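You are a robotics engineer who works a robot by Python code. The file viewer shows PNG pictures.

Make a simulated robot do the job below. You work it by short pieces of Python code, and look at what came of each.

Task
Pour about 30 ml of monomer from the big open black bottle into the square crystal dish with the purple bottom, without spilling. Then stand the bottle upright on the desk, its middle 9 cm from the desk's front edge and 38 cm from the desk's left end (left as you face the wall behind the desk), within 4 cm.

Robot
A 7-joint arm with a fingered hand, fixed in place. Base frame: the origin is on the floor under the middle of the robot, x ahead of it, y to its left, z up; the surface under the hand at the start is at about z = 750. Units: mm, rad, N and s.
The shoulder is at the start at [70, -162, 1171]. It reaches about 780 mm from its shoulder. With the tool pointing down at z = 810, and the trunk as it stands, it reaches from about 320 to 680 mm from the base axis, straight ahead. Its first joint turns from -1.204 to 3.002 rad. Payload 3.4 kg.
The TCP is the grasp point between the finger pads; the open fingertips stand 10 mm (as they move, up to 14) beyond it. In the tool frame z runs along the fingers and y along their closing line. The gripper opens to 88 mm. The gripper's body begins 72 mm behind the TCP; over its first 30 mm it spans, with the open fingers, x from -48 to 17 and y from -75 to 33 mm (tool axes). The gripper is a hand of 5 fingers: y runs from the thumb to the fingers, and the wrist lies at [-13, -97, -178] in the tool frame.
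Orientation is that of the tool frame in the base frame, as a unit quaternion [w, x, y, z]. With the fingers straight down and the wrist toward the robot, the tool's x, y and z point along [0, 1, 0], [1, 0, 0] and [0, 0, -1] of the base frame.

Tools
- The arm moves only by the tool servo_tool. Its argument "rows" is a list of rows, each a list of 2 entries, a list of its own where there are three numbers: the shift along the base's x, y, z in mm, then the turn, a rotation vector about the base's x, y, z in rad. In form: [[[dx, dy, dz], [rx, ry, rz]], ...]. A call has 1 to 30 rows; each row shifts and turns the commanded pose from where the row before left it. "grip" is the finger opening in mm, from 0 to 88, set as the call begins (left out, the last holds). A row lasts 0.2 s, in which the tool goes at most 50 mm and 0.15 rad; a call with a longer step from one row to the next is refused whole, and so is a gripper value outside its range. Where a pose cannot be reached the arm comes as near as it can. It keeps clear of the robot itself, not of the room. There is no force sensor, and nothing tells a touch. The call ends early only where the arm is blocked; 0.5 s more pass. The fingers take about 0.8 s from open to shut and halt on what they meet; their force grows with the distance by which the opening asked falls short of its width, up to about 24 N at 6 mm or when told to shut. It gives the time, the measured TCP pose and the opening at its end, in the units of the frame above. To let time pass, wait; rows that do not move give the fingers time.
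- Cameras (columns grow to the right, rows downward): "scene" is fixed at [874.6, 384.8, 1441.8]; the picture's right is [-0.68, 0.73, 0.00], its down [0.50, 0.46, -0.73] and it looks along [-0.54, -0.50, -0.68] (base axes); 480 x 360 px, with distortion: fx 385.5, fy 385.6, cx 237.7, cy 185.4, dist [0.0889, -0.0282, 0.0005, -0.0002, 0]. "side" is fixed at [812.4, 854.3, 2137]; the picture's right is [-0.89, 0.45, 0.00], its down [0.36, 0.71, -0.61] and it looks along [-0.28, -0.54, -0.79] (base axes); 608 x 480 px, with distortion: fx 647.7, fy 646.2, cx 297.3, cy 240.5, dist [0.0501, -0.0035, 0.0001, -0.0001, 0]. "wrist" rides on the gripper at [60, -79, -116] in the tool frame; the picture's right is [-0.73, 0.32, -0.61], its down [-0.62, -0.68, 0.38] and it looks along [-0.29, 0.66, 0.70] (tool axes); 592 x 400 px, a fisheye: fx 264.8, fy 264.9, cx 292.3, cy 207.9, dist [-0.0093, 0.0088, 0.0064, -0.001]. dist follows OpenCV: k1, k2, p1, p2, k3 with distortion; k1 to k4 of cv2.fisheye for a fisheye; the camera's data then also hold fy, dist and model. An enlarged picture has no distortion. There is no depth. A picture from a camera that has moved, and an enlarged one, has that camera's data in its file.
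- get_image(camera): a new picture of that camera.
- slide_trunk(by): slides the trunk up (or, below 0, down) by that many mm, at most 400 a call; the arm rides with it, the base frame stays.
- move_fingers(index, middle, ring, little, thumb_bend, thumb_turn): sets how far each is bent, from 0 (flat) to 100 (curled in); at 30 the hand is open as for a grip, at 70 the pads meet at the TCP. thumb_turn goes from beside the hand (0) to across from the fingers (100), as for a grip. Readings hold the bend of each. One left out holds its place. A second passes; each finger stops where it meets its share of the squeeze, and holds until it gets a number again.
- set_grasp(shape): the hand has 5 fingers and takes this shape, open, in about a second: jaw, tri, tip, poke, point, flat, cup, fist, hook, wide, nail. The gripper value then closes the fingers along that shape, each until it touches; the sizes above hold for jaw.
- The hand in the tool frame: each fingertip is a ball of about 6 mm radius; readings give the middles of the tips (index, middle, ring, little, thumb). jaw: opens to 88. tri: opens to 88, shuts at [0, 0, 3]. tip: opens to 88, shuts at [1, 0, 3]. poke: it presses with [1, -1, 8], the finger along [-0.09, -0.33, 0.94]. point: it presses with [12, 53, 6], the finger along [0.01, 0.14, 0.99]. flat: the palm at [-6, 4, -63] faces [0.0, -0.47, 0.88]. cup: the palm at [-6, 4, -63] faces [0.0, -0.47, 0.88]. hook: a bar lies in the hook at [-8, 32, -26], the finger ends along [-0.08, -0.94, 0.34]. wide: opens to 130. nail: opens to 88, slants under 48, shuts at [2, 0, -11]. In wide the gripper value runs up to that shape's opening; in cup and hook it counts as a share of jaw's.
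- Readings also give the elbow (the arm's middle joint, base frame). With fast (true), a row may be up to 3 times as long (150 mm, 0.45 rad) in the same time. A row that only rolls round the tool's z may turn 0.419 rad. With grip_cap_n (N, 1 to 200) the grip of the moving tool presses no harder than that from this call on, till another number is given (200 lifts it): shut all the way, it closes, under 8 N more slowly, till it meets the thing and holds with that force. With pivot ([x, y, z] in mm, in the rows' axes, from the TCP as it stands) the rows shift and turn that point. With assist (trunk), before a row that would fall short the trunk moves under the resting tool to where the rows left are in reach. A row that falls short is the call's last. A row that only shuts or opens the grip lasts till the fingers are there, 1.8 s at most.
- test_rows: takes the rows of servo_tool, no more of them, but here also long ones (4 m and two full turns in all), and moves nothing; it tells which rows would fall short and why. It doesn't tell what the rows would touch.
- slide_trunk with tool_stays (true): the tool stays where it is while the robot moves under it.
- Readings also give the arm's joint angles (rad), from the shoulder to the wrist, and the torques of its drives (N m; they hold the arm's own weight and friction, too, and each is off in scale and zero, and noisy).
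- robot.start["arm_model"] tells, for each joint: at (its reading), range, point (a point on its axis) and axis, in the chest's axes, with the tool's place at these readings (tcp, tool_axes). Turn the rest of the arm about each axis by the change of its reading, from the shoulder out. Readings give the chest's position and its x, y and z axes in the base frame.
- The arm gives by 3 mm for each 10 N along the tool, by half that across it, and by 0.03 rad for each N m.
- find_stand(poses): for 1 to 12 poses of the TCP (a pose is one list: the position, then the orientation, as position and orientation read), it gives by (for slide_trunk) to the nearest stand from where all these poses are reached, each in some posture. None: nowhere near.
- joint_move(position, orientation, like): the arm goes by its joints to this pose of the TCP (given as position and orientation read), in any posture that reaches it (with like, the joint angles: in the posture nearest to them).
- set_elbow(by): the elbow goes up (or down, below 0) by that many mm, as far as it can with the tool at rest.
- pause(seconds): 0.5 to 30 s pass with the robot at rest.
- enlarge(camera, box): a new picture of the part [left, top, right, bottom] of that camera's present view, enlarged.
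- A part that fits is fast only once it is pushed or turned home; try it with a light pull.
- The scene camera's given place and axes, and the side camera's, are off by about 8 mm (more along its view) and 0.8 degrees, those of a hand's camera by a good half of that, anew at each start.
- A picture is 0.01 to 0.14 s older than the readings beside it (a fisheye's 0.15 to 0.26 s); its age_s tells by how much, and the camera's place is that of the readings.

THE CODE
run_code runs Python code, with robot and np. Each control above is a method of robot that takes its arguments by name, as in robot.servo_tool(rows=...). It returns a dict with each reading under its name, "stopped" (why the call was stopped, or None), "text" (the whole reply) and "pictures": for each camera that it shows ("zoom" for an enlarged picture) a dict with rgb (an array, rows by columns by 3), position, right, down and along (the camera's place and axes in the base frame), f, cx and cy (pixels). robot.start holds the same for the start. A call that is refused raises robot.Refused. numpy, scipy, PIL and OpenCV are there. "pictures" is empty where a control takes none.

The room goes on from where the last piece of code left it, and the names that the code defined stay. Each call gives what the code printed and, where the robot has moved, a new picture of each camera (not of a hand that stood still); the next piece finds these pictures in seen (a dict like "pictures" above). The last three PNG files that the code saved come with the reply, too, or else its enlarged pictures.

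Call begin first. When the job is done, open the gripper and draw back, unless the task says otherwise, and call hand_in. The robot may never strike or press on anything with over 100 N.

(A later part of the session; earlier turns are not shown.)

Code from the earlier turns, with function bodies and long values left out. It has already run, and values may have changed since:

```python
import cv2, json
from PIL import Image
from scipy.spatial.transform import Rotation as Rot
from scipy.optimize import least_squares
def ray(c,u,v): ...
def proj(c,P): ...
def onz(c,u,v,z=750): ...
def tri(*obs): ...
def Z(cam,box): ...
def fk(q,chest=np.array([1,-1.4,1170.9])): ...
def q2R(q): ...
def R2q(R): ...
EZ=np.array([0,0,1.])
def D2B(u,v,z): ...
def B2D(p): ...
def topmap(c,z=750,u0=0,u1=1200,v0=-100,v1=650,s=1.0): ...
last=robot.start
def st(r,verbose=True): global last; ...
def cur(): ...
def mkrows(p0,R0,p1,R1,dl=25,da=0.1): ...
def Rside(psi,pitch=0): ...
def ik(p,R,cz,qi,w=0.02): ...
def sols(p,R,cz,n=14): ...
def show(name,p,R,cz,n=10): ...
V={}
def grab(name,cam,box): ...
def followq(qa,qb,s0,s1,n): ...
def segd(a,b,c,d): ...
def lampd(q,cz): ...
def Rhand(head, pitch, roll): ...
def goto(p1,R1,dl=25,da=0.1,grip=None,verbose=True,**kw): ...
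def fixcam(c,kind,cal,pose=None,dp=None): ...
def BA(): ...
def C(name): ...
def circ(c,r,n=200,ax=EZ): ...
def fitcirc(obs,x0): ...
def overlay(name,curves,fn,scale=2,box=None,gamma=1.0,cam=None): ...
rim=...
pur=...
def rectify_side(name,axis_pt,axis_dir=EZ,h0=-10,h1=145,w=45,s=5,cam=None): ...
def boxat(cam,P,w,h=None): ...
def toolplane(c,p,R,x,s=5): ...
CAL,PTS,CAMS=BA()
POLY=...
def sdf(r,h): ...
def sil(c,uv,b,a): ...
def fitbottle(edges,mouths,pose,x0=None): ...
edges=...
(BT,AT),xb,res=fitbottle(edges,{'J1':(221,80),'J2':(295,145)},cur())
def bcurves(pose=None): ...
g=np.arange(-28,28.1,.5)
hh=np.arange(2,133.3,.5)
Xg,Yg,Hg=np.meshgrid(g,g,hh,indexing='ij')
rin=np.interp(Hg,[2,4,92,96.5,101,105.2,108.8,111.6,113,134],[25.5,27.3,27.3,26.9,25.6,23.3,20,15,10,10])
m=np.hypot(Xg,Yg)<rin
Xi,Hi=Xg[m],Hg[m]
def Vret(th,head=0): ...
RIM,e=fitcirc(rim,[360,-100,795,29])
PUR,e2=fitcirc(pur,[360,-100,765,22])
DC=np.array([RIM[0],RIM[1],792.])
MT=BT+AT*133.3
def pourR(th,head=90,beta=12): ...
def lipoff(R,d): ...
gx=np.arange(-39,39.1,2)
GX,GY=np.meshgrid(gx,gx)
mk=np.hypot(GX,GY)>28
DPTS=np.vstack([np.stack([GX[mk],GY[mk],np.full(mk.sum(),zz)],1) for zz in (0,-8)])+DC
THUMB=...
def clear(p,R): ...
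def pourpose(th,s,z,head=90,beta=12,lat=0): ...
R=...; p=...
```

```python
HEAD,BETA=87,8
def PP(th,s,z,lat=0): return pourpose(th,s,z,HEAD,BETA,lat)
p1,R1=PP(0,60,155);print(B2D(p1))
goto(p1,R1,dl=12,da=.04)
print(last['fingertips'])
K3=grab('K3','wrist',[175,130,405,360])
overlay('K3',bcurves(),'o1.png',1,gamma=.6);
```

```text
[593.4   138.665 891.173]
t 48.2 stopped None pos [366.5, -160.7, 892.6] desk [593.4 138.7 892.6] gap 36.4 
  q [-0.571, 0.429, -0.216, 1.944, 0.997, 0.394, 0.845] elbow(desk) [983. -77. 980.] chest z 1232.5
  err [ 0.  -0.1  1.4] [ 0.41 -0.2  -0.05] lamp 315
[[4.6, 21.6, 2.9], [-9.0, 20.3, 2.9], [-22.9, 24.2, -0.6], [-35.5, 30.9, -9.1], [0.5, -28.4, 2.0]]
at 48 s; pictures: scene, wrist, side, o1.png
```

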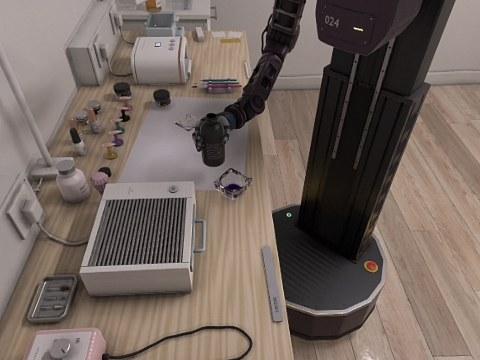

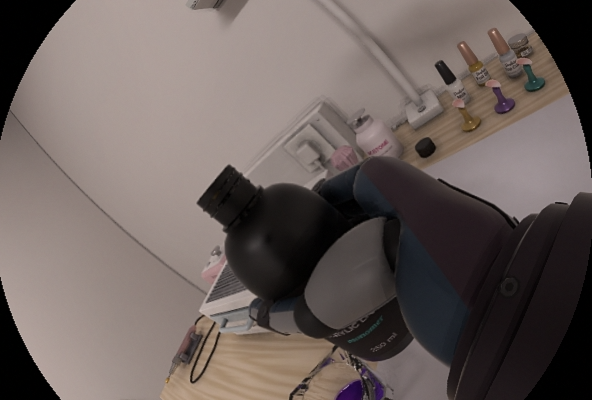

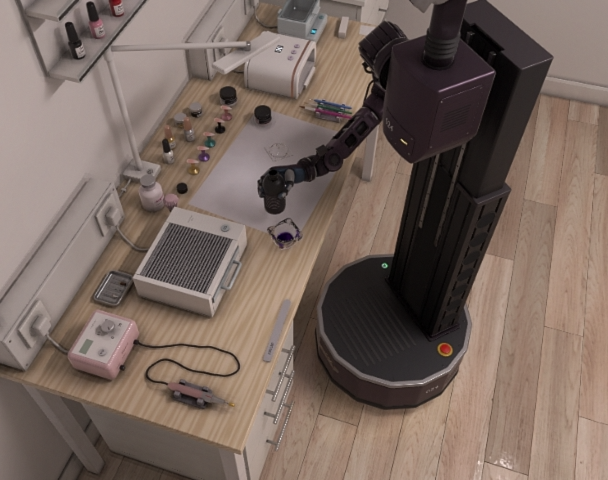

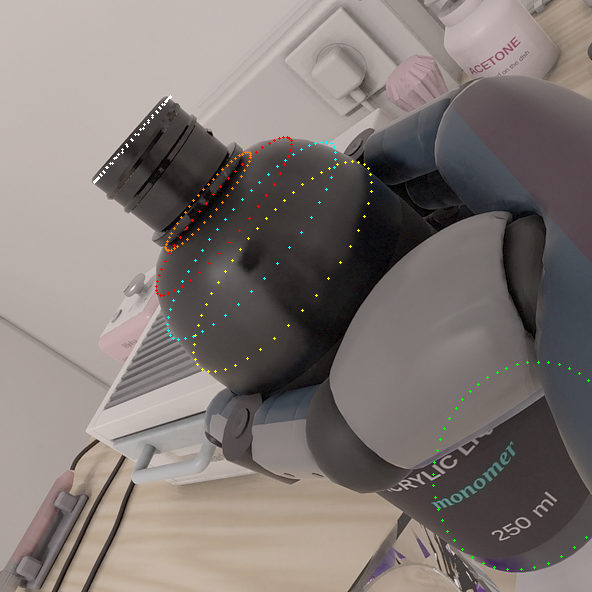

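```python
st(robot.set_elbow(by=25))
def state():
    p,R=cur();a=R@AT;d=np.array([np.cos(np.radians(HEAD)),np.sin(np.radians(HEAD)),0]);L=p+lipoff(R,d)-DC
    print('t',last['time'],'tilt',round(np.degrees(np.arccos(a[2])),2),'lip s,lat,z',np.array([-L@d,L@np.cross(EZ,d),L[2]]).round(1),'clear',np.round(clear(p,R),1),'q',last['joint angles'],'gap',last['finger_gap'])
def path(wps,da=.03,dl=6):
    p,R=cur();rows=[]
    for w in wps:
        p1,R1=PP(*w);rows+=mkrows(p,R,p1,R1,dl,da);p,R=p1,R1
        print(w,np.round(clear(p,R),1),B2D(p).round())
    return rows
def run(rows):
    while rows:
        chunk,rows=rows[:30],rows[30:]
        t=robot.test_rows(rows=chunk)['text']
        if not t.startswith('every row'): print('TEST',t);return
        r=st(robot.servo_tool(rows=chunk),False)
        if r['stopped']: print('STOP',r['text']);break
    state()
run(path([(10,50,140),(20,38,122),(30,26,103),(40,17,82)],da=.045,dl=10))
SB=[190,142,270,202];DB=[232,180,333,260];WB=[130,150,330,350]
def look(n,w=True):
    grab(n+'s','scene',SB);grab(n+'d','side',DB)
    if w: grab(n+'w','wrist',WB)
grab('L1','scene',[180,125,280,200]);grab('L2','side',DB);grab('L3','wrist',[130,150,380,400]);
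```

```text
t 49.3 stopped None pos [366.8, -160.7, 892.3] desk [593.2 138.9 892.3] gap 36.4 
  q [-0.436, 0.707, -0.546, 1.941, 1.391, 0.721, 0.606] elbow(desk) [994.   6. 996.] chest z 1232.8
(10, 50, 140) [18.8 71.8] [593. 138. 877.]
(20, 38, 122) [23.5 53.5] [591. 137. 862.]
(30, 26, 103) [22.9 35.6] [589. 135. 847.]
(40, 17, 82) [18.6 17. ] [588. 134. 831.]
t 53.0 tilt 40.07 lip s,lat,z [18.6  0.2 81.1] clear [19.3 16.1] q [-0.442, 0.604, -0.51, 1.857, 1.41, 0.634, -0.14] gap 36.4
at 53 s; pictures: scene, wrist, side, 085_zoom.png, 086_zoom.png, 087_zoom.png
```

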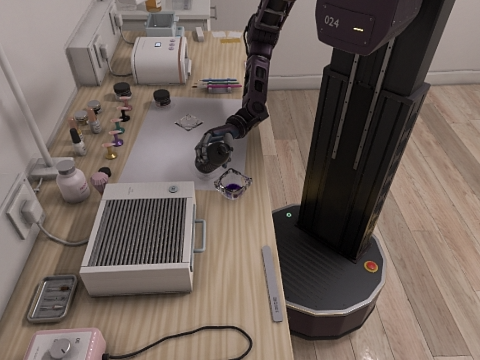

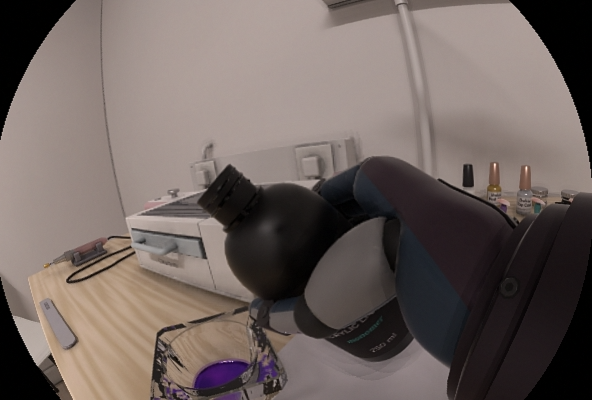

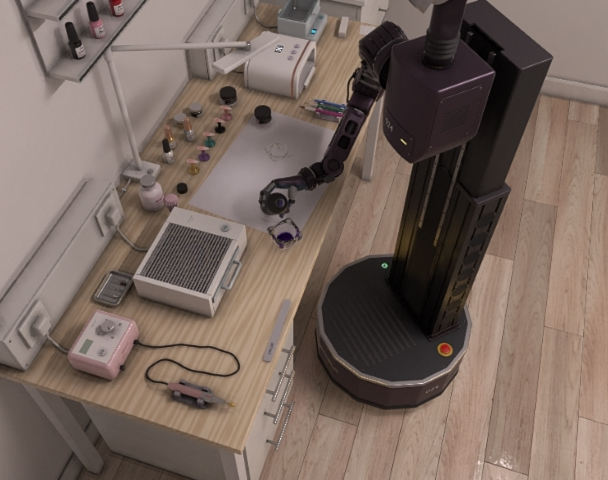

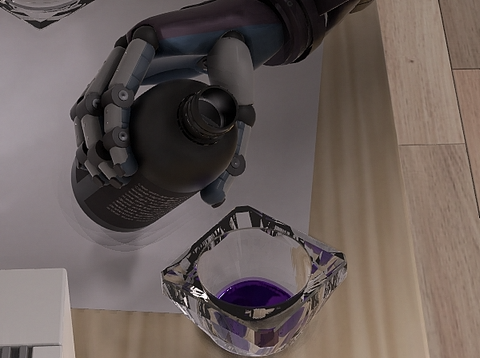

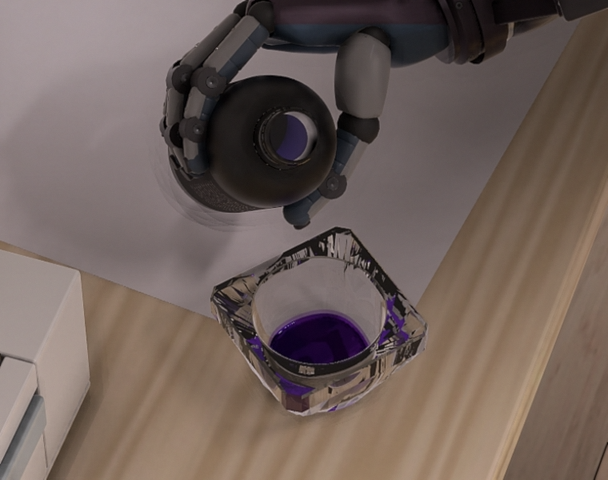

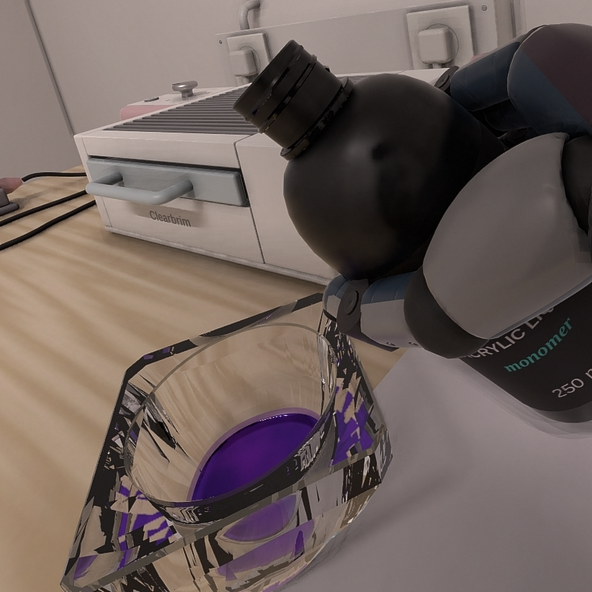

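```python
cs=[circ(RIM[:3],RIM[3],60),circ(PUR[:3],PUR[3],60)]+bcurves()
overlay('L3',cs,'o1.png',2,gamma=.7);overlay('L2',cs,'o2.png',3,[150,50,450,430],gamma=.6);overlay('L1',cs,'o3.png',3,[60,20,360,358],gamma=.6)
_clear=clear
def clear(p,R):
    return _clear(p,R)+(circ(p+R@(BT+AT*1.5),28.5,40,R@AT)[:,2].min()-750,)
state()
```

```text
t 53.0 tilt 40.07 lip s,lat,z [18.6  0.2 81.1] clear [19.3 16.1 11.5] q [-0.442, 0.604, -0.51, 1.857, 1.41, 0.634, -0.14] gap 36.4
at 53 s; pictures: o1.png, o2.png, o3.png
```

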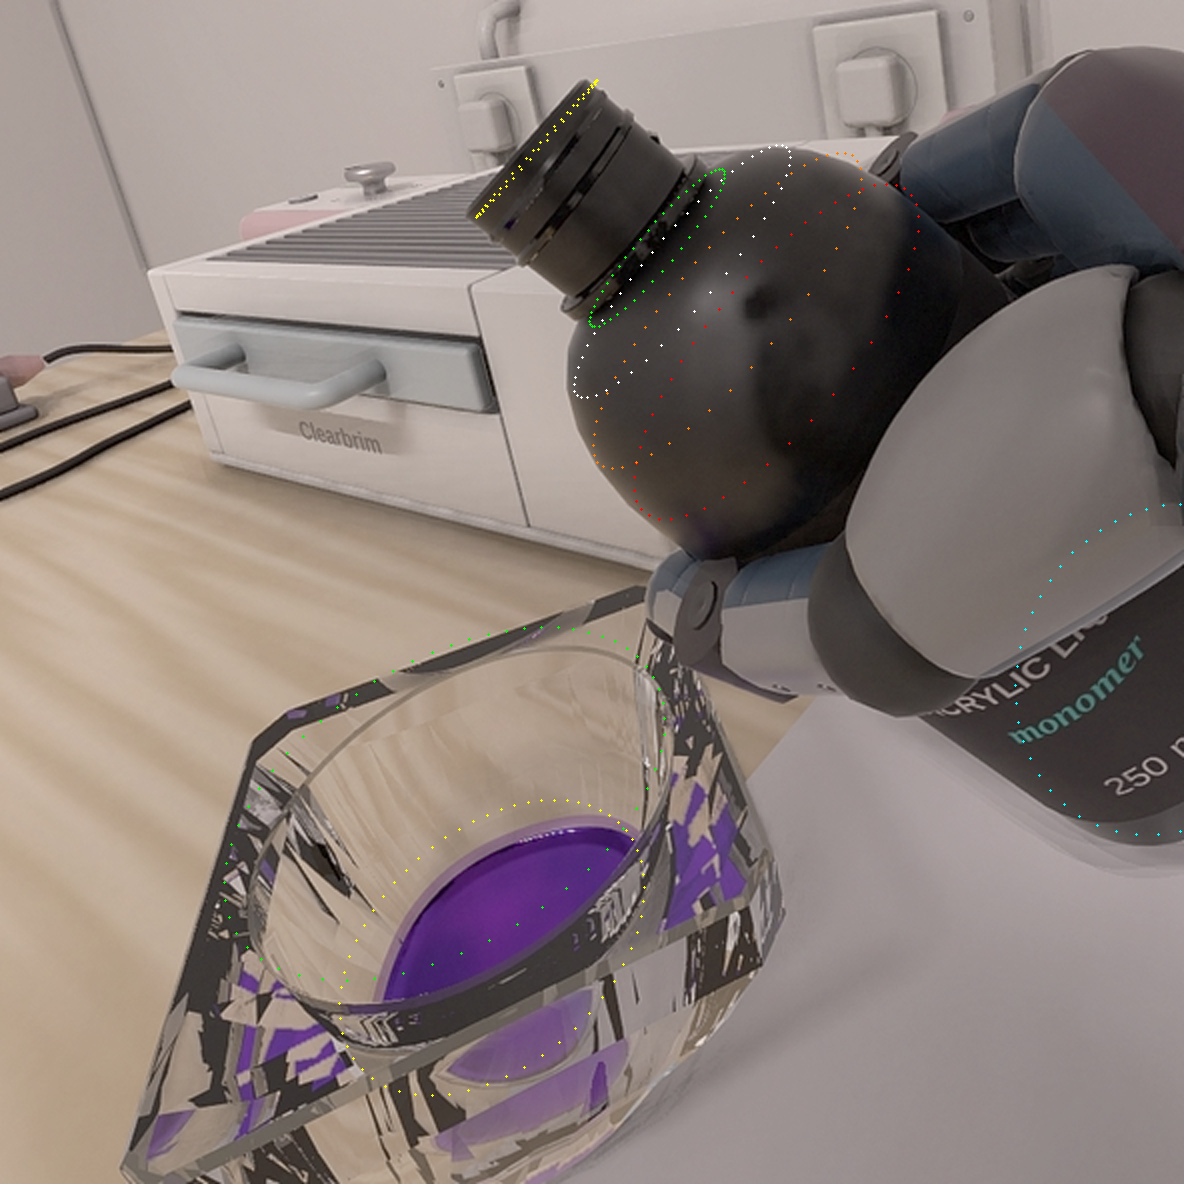

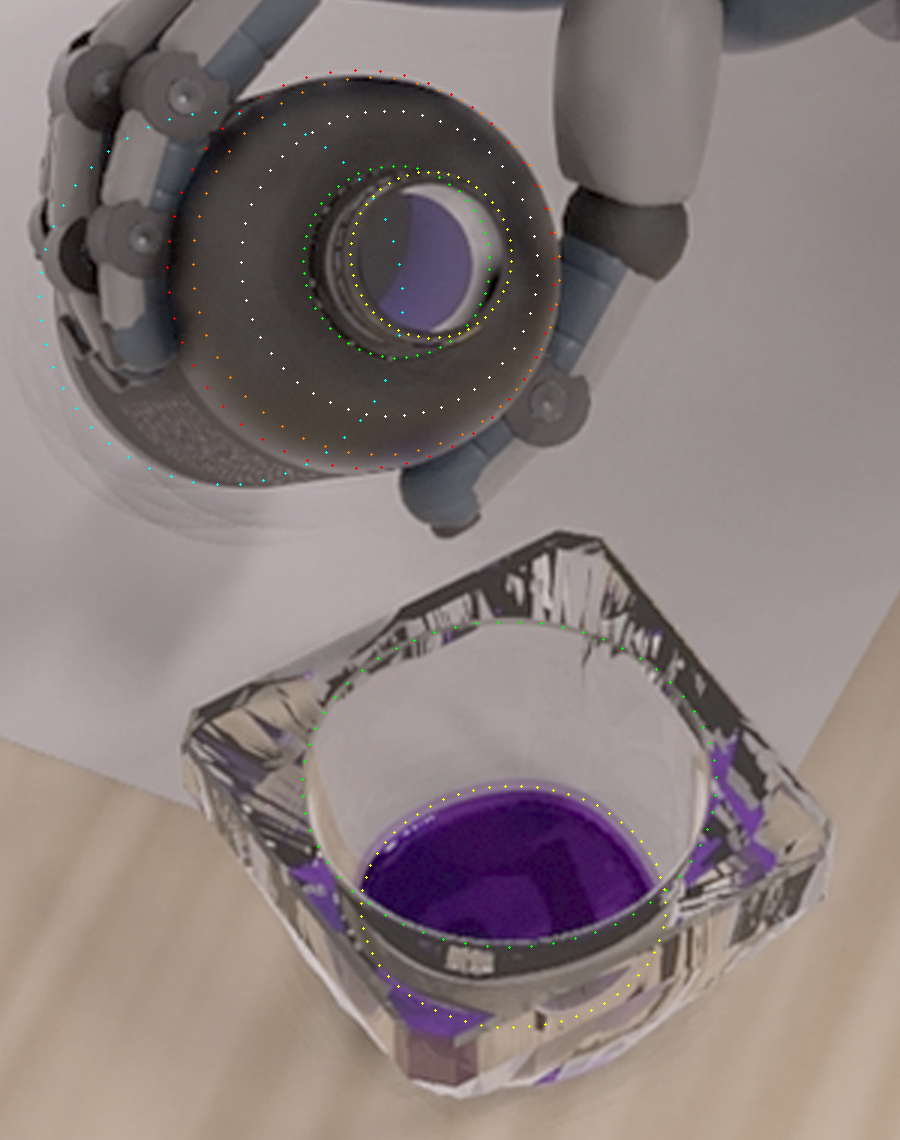

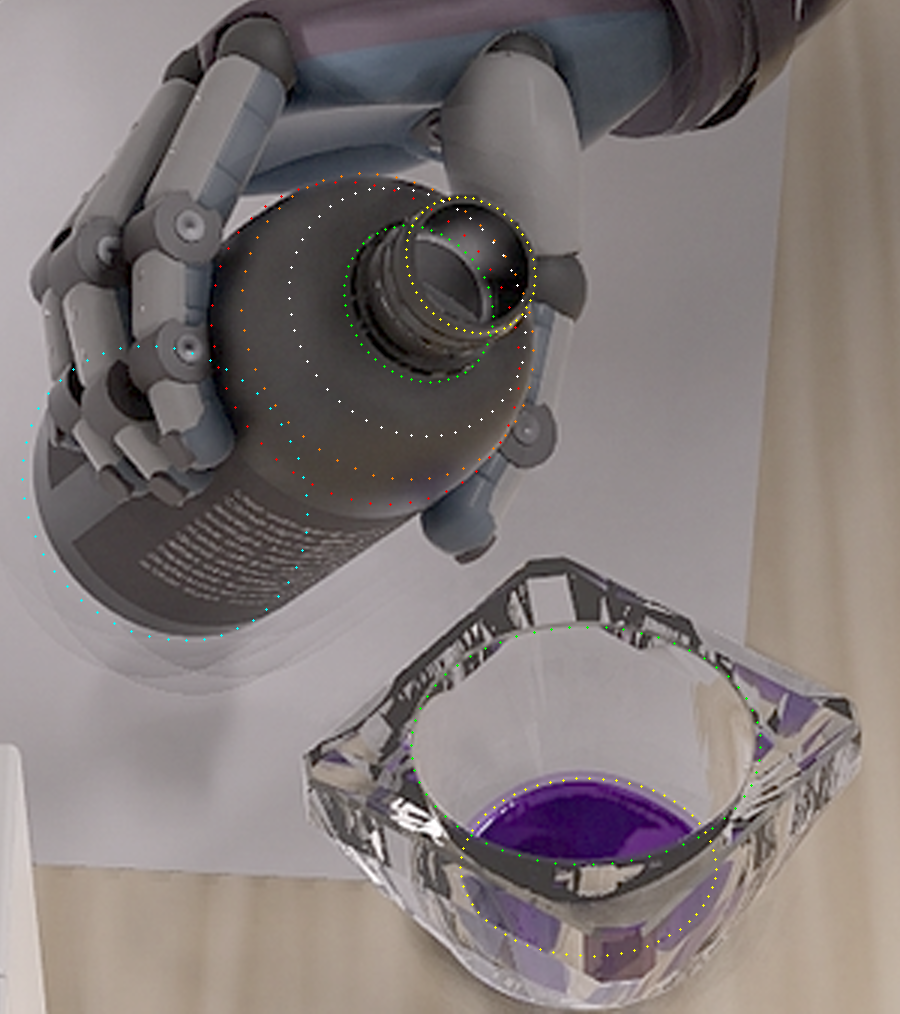

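```python
rim['L3']=[(270,323),(337,355),(125,450),(150,392),(200,352),(165,503),(250,483),(315,425)]
pur['L3']=[(280,410),(193,480),(222,435),(310,413)]
RIM,e=fitcirc(rim,[360,-100,795,29]);PUR,e2=fitcirc(pur,[360,-100,765,22]);print(RIM,e,PUR,e2)
rin=np.interp(Hg,[2,4,92,96.5,101,105.2,108.8,111.6,113,134],[26,27.8,27.8,27.4,26.1,23.8,20.5,15.5,10.3,10.3]);m=np.hypot(Xg,Yg)<rin
Xi,Hi=Xg[m],Hg[m];print('capacity',len(Xi)*.125/1000)
def fill(name,uvs):
    p,R=V[name][2];b=p+R@BT;a=R@AT;th=np.arccos(a[2])
    for uv in uvs:
        o,d=ray(C(name),*uv);t=(b+a*133-o)@d+np.arange(0,200,.2);P=o+t[:,None]*d;h=(P-b)@a;r=np.linalg.norm(P-b-h[:,None]*a,axis=1)
        i=np.argmax((r>27.8)|(h<2));z=P[i,2]
        vol=((b[2]+Hi*np.cos(th)-Xi*np.sin(th))<z).sum()*.125/1000
        print(uv,'h',h[i].round(1),'z',z.round(1),'vol',round(vol))
fill('L2',[(287.3,123.3),(283.3,140),(276.7,150.7)])
print([(t,round(Vret(t))) for t in range(60,96,2)])
```

```text
[ 354.14  -101.335  788.34    30.3  ] [ 2.  -1.2  0.8 -1.3  2.9  1.8 -2.6  0.5 -0.3 -0.7  1.9 -0.2  0.2 -0.9  3.7  0.6 -0.4  0.4 -1.3 -1.8 -3.4  0.3 -0.2 -1. ] [ 353.798 -100.96   758.449   22.89 ] [ 2.  -0.4  1.6 -1.2  1.9  0.9 -2.2  1.6  0.3  0.4  1.1  0.4 -1.1 -1.  -3.5 -1.6  0.8]
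capacity 263.946375
(287.3, 123.3) h 20.3 z 795.9 vol 50
(283.3, 140) h 4.5 z 779.2 vol 11
(276.7, 150.7) h 2.0 z 774.9 vol 5
[(60, 243), (62, 239), (64, 235), (66, 230), (68, 224), (70, 216), (72, 207), (74, 195), (76, 182), (78, 166), (80, 150), (82, 134), (84, 118), (86, 101), (88, 85), (90, 71), (92, 55), (94, 41)]
at 53 s; pictures: none, as the robot has not moved
```

```python
del rim['L3'],pur['L3']
RIM,e=fitcirc(rim,[360,-100,795,29]);PUR,e2=fitcirc(pur,[360,-100,765,22])
DC0=DC.copy();DC=np.array([354.5,-101,791.5]);DPTS=DPTS-DC0+DC
run(path([(45,16,76),(50,16,69),(55,16,61)],da=.02,dl=4))
look('M')
```

```text
(45, 16, 76) [20.2 12.8 12.5] [591. 136. 828.]
(50, 16, 69) [20.8  9.  13. ] [594. 138. 825.]
(55, 16, 61) [19.5  6.7 13.3] [596. 140. 821.]
t 56.3 tilt 54.95 lip s,lat,z [15.5 -0.2 60.2] clear [18.5  5.7 12.4] q [-0.468, 0.567, -0.456, 1.873, 1.461, 0.597, -0.466] gap 36.7
at 56 s; pictures: scene, wrist, side, 091_zoom.png, 092_zoom.png, 093_zoom.png
```

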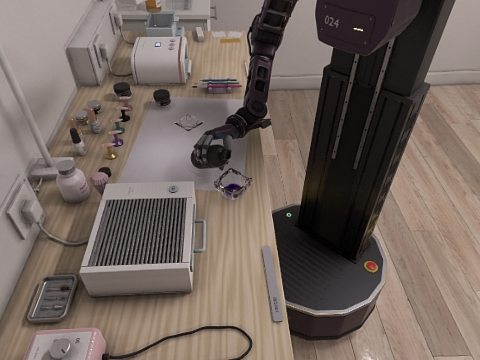

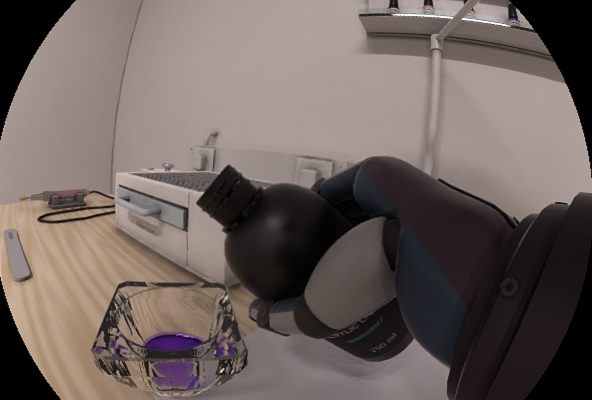

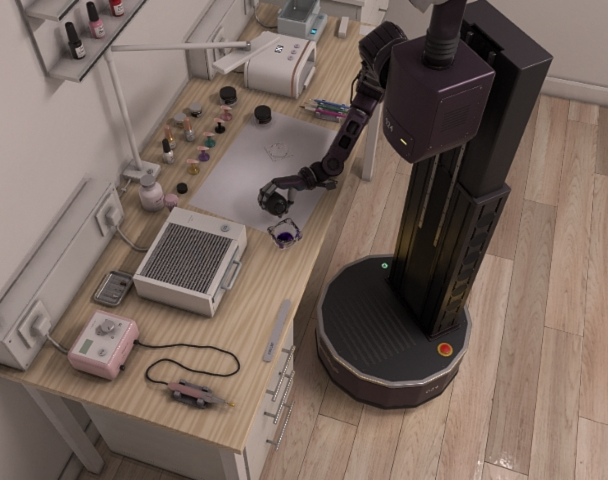

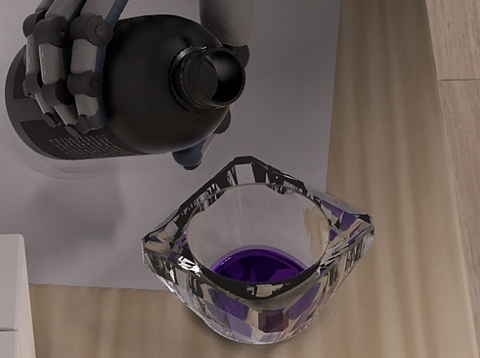

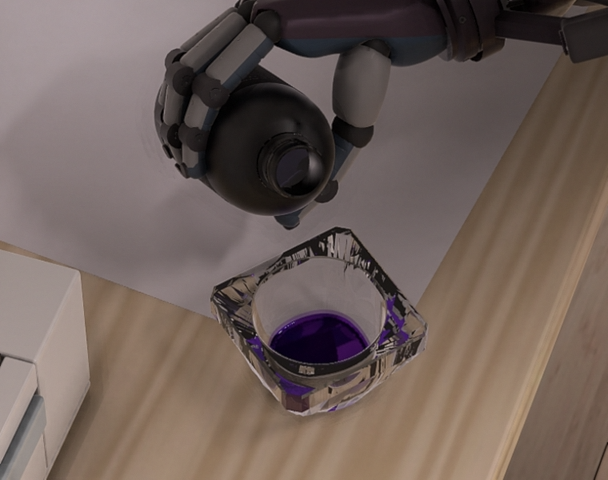

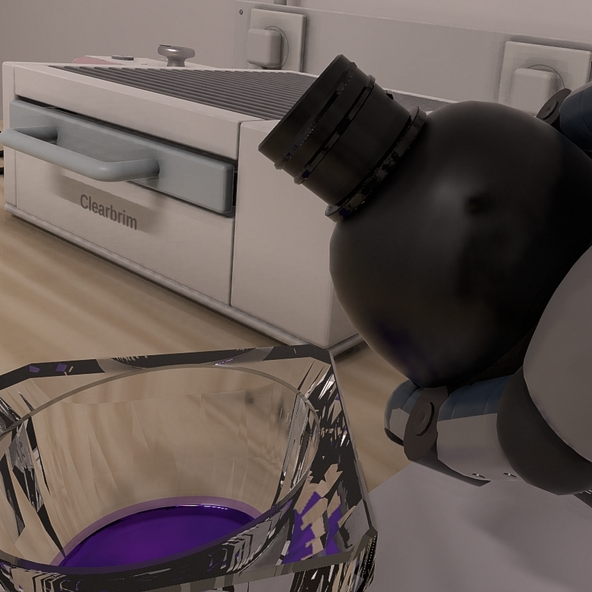

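```python
WB=[85,170,305,390]
run(path([(59,16,53),(63,16,45)],da=.015,dl=4))
look('N')
```

```text
(59, 16, 53) [16.3  6.5 12.3] [598. 141. 816.]
(63, 16, 45) [12.4  8.5 11.8] [599. 143. 811.]
t 58.5 tilt 63.19 lip s,lat,z [14.5 -0.1 45. ] clear [11.8  7.1 12.1] q [-0.471, 0.543, -0.443, 1.857, 1.456, 0.59, -0.613] gap 36.7
at 59 s; pictures: scene, wrist, side, 097_zoom.png, 098_zoom.png, 099_zoom.png
```

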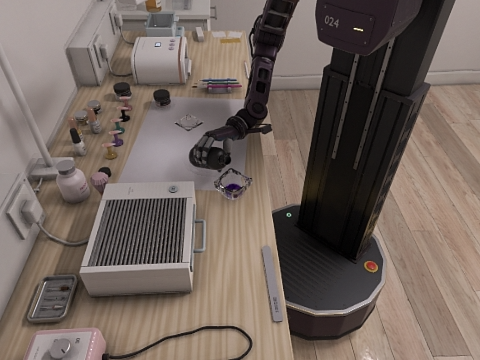

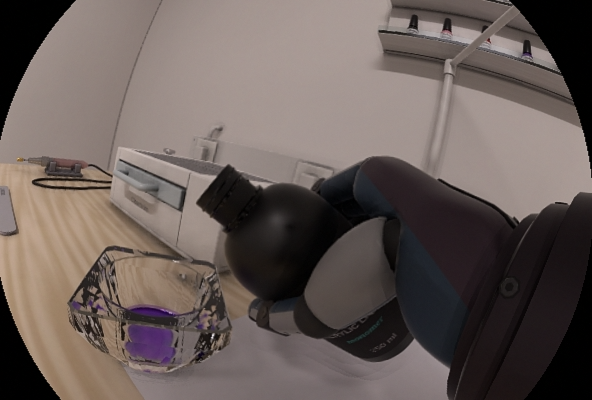

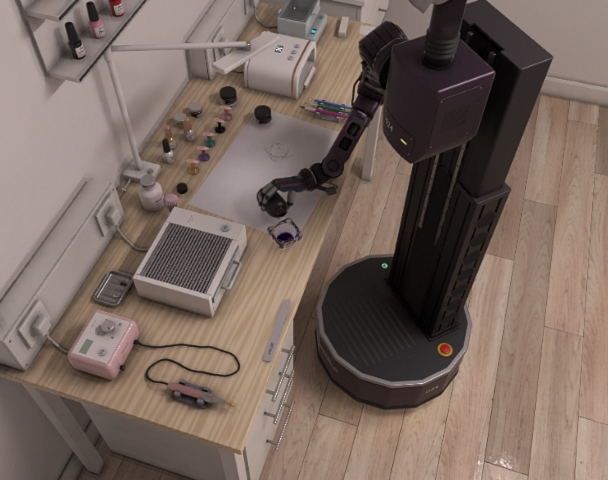

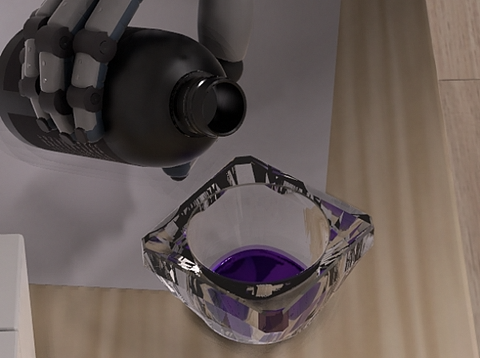

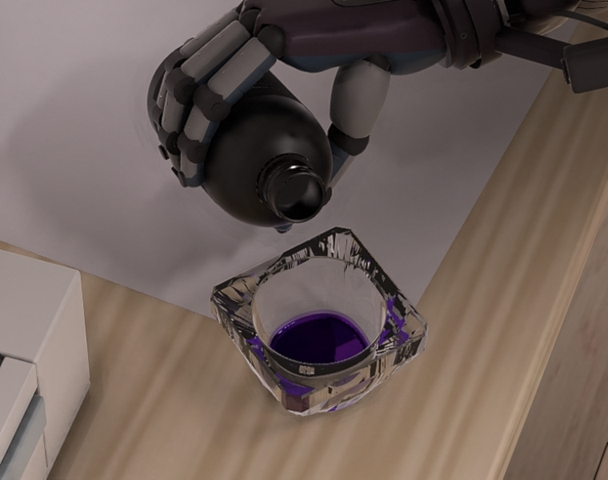

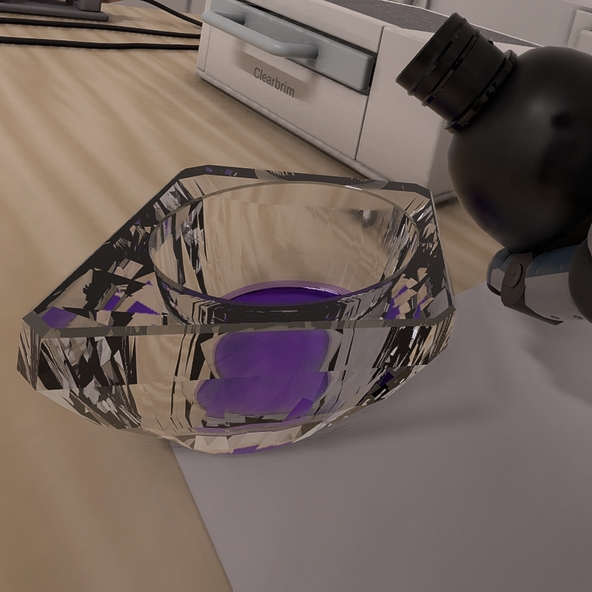

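```python
WB=[85,160,265,340]
run(path([(68,13,39)],da=.015,dl=4))
look('O')
```

```text
(68, 13, 39) [ 9.4  8.6 15.7] [598. 142. 810.]
t 59.9 tilt 67.93 lip s,lat,z [15.1  0.1 37.8] clear [ 9.2 10.7 14.3] q [-0.475, 0.534, -0.435, 1.859, 1.452, 0.583, -0.702] gap 35.5
at 60 s; pictures: scene, wrist, side, 103_zoom.png, 104_zoom.png, 105_zoom.png
```

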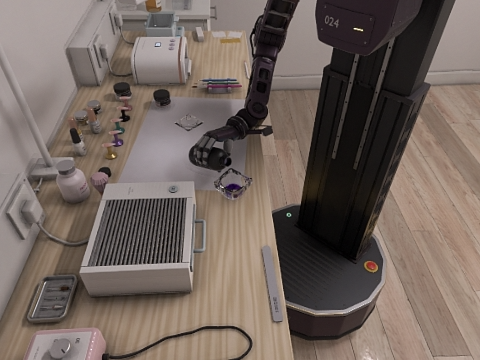

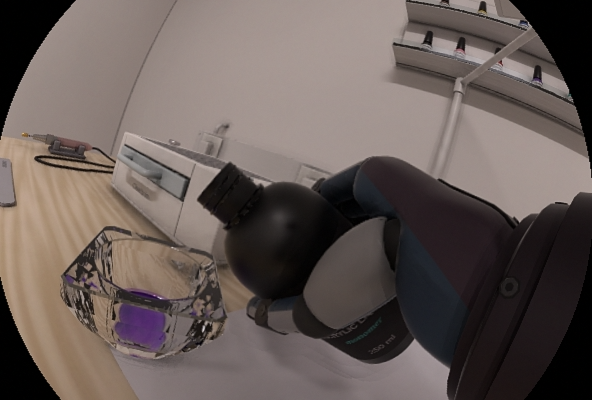

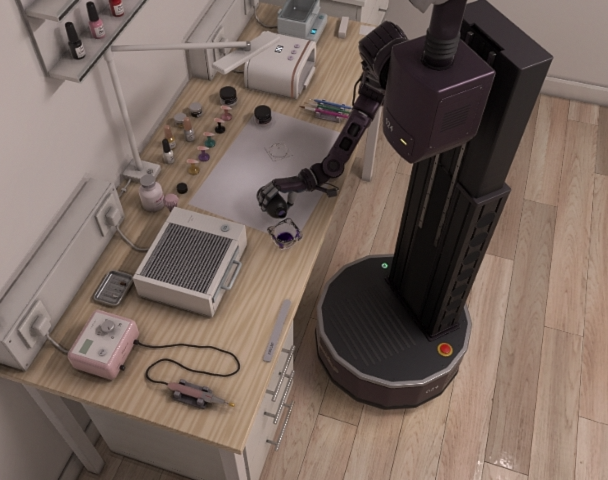

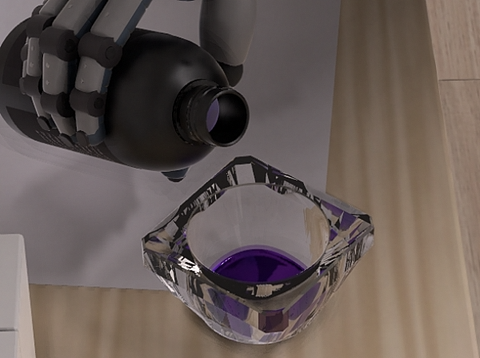

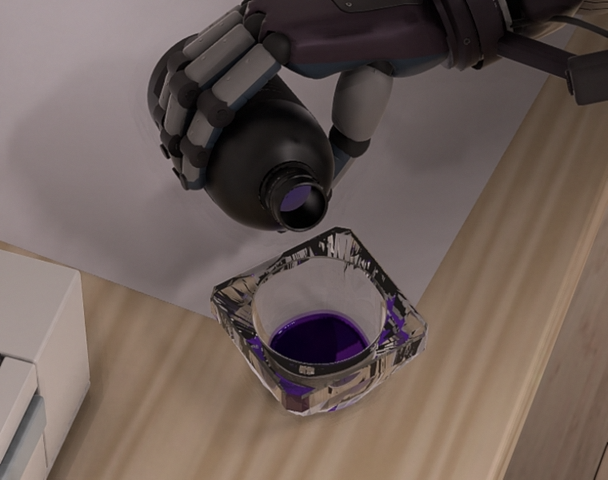

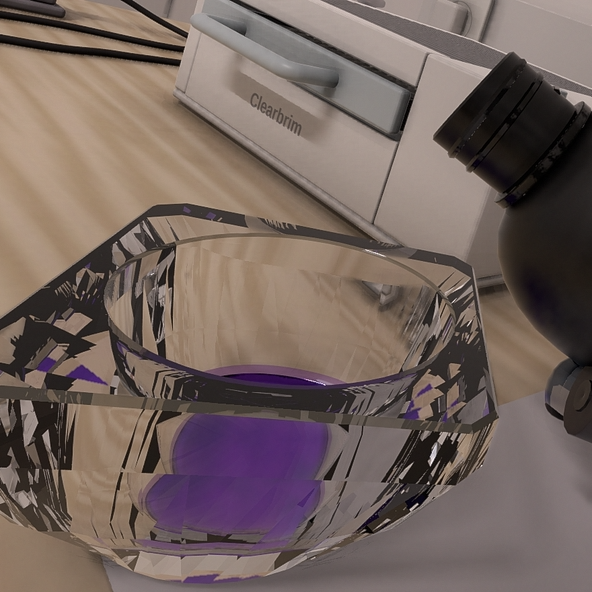

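```python
grab('O3','wrist',[175,130,405,360])
overlay('O3',bcurves(),'o1.png',2,gamma=.6);overlay('Os',bcurves(),'o2.png',3,[0,0,300,220],gamma=.6);overlay('Od',bcurves(),'o3.png',3,[130,20,400,270],gamma=.6);
```

```text
at 61 s; pictures: o1.png, o2.png, o3.png
```

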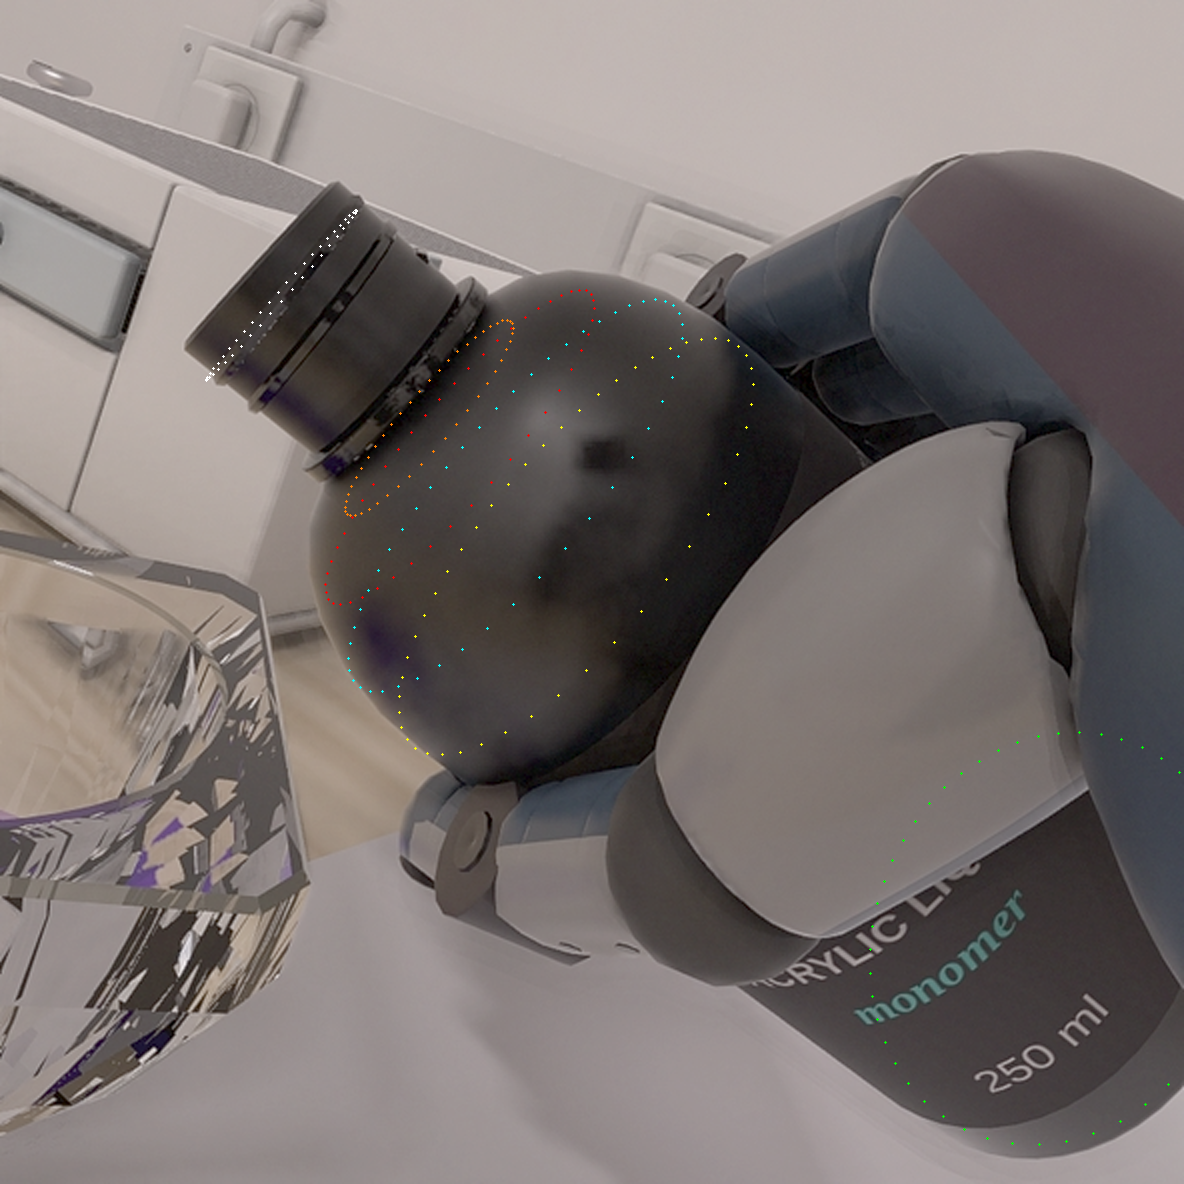

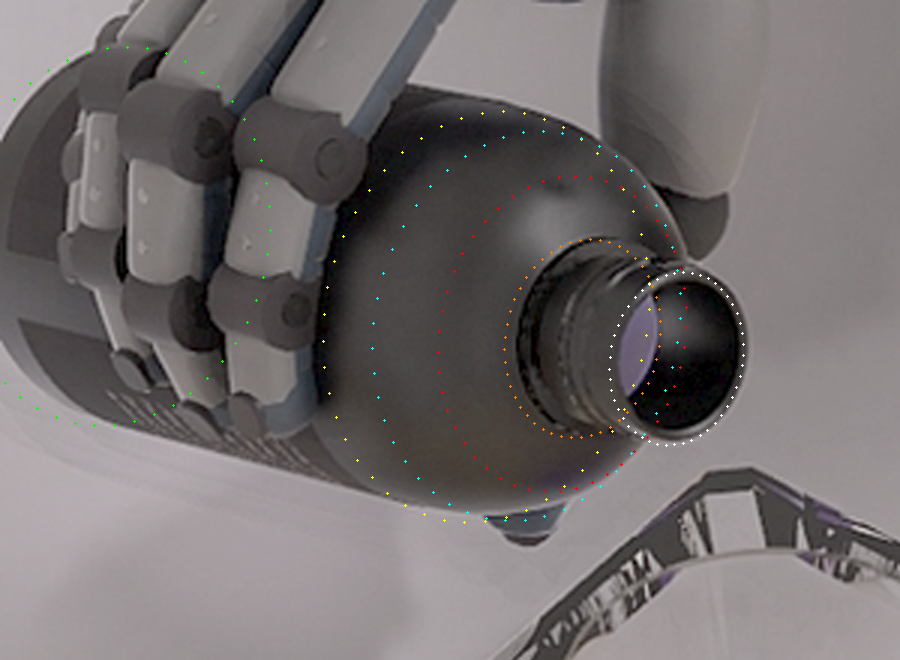

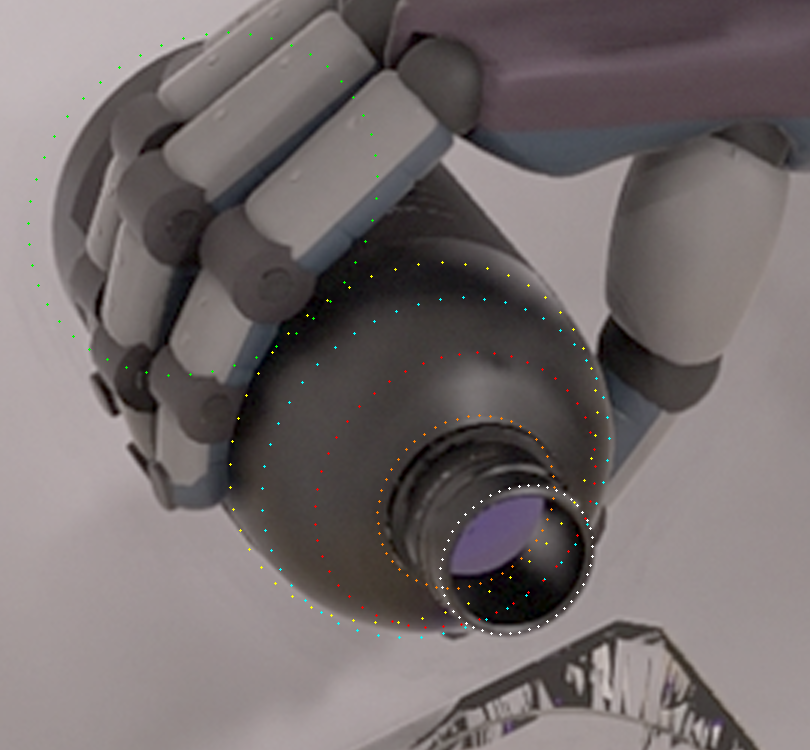

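```python
ps=[];Rs=[]
for n,(k,c,pose) in V.items():
    if k=='wrist':
        p,R=pose;ps.append(R.T@(c['position']-p));Rs.append(R.T@np.stack([c['right'],c['down'],c['along']],1))
ps=np.array(ps);print(ps.mean(0),ps.std(0));WR=Rot.from_matrix(np.array(Rs)).mean().as_matrix();WP=ps.mean(0);print(WR.T)
def C(name):
    if name in CAMS: return CAMS[name]
    k,c,pose=V[name]
    if k=='wrist':
        c=dict(c);p,R=pose;c['position']=p+R@WP;c['right'],c['down'],c['along']=(R@WR).T
    return fixcam(c,k,CAL)
def refine_edge(name,uv,nrm,L=7):
    g=cv2.GaussianBlur(V[name][1]['rgb'].astype(np.float32).mean(2),(0,0),.7)
    t=np.arange(-L,L+.01,.25);x=(uv[0]+t*nrm[0]).astype(np.float32);y=(uv[1]+t*nrm[1]).astype(np.float32)
    v=cv2.remap(g,x[None],y[None],cv2.INTER_LINEAR)[0];d=np.gradient(v);i=np.argmax(d);return (float(x[i]),float(y[i]))
EPT=[((128,135),(-.74,-.67)),((110,155),(-.74,-.67)),((150,110),(-.74,-.67)),((100,182),(-.67,.74)),((175,98),(.67,-.74)),((143,216),(-.67,.74)),((206,127),(.67,-.74)),
     ((156,280),(-1,0)),((290,136),(0,-1)),((200,366),(-.75,.66)),((335,148),(.4,-.9)),((400,513),(-.6,.8)),((450,552),(-.55,.83)),((520,578),(0,1)),((570,561),(.6,.8))]
def inhand(name,extra={},mouths={}):
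    ed={name:[refine_edge(name,uv,n) for uv,n in EPT]};ed.update(extra)
    (bt,at),x,res=fitbottle(ed,mouths,V[name][2],xb);print(name,'mouth',x[:3],'axis deg',np.degrees(x[3:]),'res',np.abs(res).max(),res);return bt,at
for n in ('K3','O3'): o=inhand(n)
BT,AT=inhand('O3',mouths={'Os':(226.5,117.5),'Od':(302.5,206)});MT=BT+AT*133.3;state()
```

```text
[  60.342  -78.427 -116.168] [0.921 0.696 0.685]
[[-0.726  0.322 -0.608]
 [-0.623 -0.682  0.383]
 [-0.291  0.657  0.696]]
K3 mouth [ 56.857   0.606 -16.199] axis deg [1.923 1.792] res 0.5 [ 0.2  0.1  0.3  0.3  0.3  0.1  0.2 -0.5 -0.2 -0.2 -0.4 -0.2  0.4 -0.3  0.1]
O3 mouth [ 57.398   1.082 -17.547] axis deg [2.87  1.418] res 0.6 [ 0.2  0.4  0.3  0.2  0.3  0.1  0.3 -0.6 -0.4 -0.  -0.5  0.1 -0.1 -0.2  0.1]
O3 mouth [ 57.557  -0.151 -19.213] axis deg [2.263 0.583] res 0.8 [ 0.3  0.4  0.4  0.   0.1 -0.1  0.1 -0.6 -0.5 -0.4 -0.8  0.1 -0.1 -0.1  0.1  0.   0.1 -0.1  0.1 -0.1  0. ]
t 59.9 tilt 67.33 lip s,lat,z [13.7 -0.4 39.6] clear [ 9.7 10.7 14.9] q [-0.475, 0.534, -0.435, 1.859, 1.452, 0.583, -0.702] gap 35.5
at 61 s; pictures: none, as the robot has not moved
```

```python
def zfor(th): return float(np.interp(th,[60,65,68,70,75,80,85,90],[50,42,39,37,33,29,25,22]))
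def step(th,s=12,n=3):
    p,R=cur();p1,R1=PP(th,s,zfor(th));rv=Rot.from_matrix(R1@R.T).as_rotvec()
    run([[((p1-p)/n).tolist(),(rv/n).tolist()]]*n)
def purp(im):
    im=im.astype(float);return (im[...,2]-im[...,1])/(im.sum(2)/3+20)
BASE=purp(V['Os'][1]['rgb'])
def change(n):
    a=purp(V[n][1]['rgb']);return int(((a-BASE)[200:262,200:315]>.08).sum())
def montage(names,fn,gamma=.75):
    ims=[]
    for n in names:
        k,c,_=V[n];im=c['rgb']
        if k=='scene': im=im[50:350,130:390]
        elif k=='side': im=im[130:430,190:450]
        else: im=cv2.resize(im,(300,300),interpolation=cv2.INTER_AREA)
        ims.append(cv2.resize((255*(im/255.)**gamma).astype(np.uint8),None,fx=1.5,fy=1.5,interpolation=cv2.INTER_CUBIC))
    Image.fromarray(np.hstack(ims)).save(fn)
for i,th in enumerate((69,70.5,72)):
    step(th);n=f'P{i}';look(n);ch=change(n+'s');print('change',ch)
    montage([n+'s',n+'d',n+'w'],f'm{i}.png')
    if ch>60: break
```

```text
t 61.7 tilt 68.96 lip s,lat,z [11.9  0.3 38.3] clear [ 8.9 10.3 16.9] q [-0.468, 0.538, -0.44, 1.854, 1.436, 0.581, -0.714] gap 35.5
change 4
t 63.1 tilt 70.45 lip s,lat,z [11.3 -1.5 37.6] clear [ 9.1 11.  19.3] q [-0.466, 0.536, -0.435, 1.857, 1.445, 0.567, -0.749] gap 35.5
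change 8
t 64.6 tilt 72.22 lip s,lat,z [12.5  1.8 34.7] clear [ 8.1 13.  20.1] q [-0.464, 0.55, -0.454, 1.855, 1.45, 0.592, -0.775] gap 35.5
change 9
at 65 s; pictures: scene, wrist, side, m0.png, m1.png, m2.png
```

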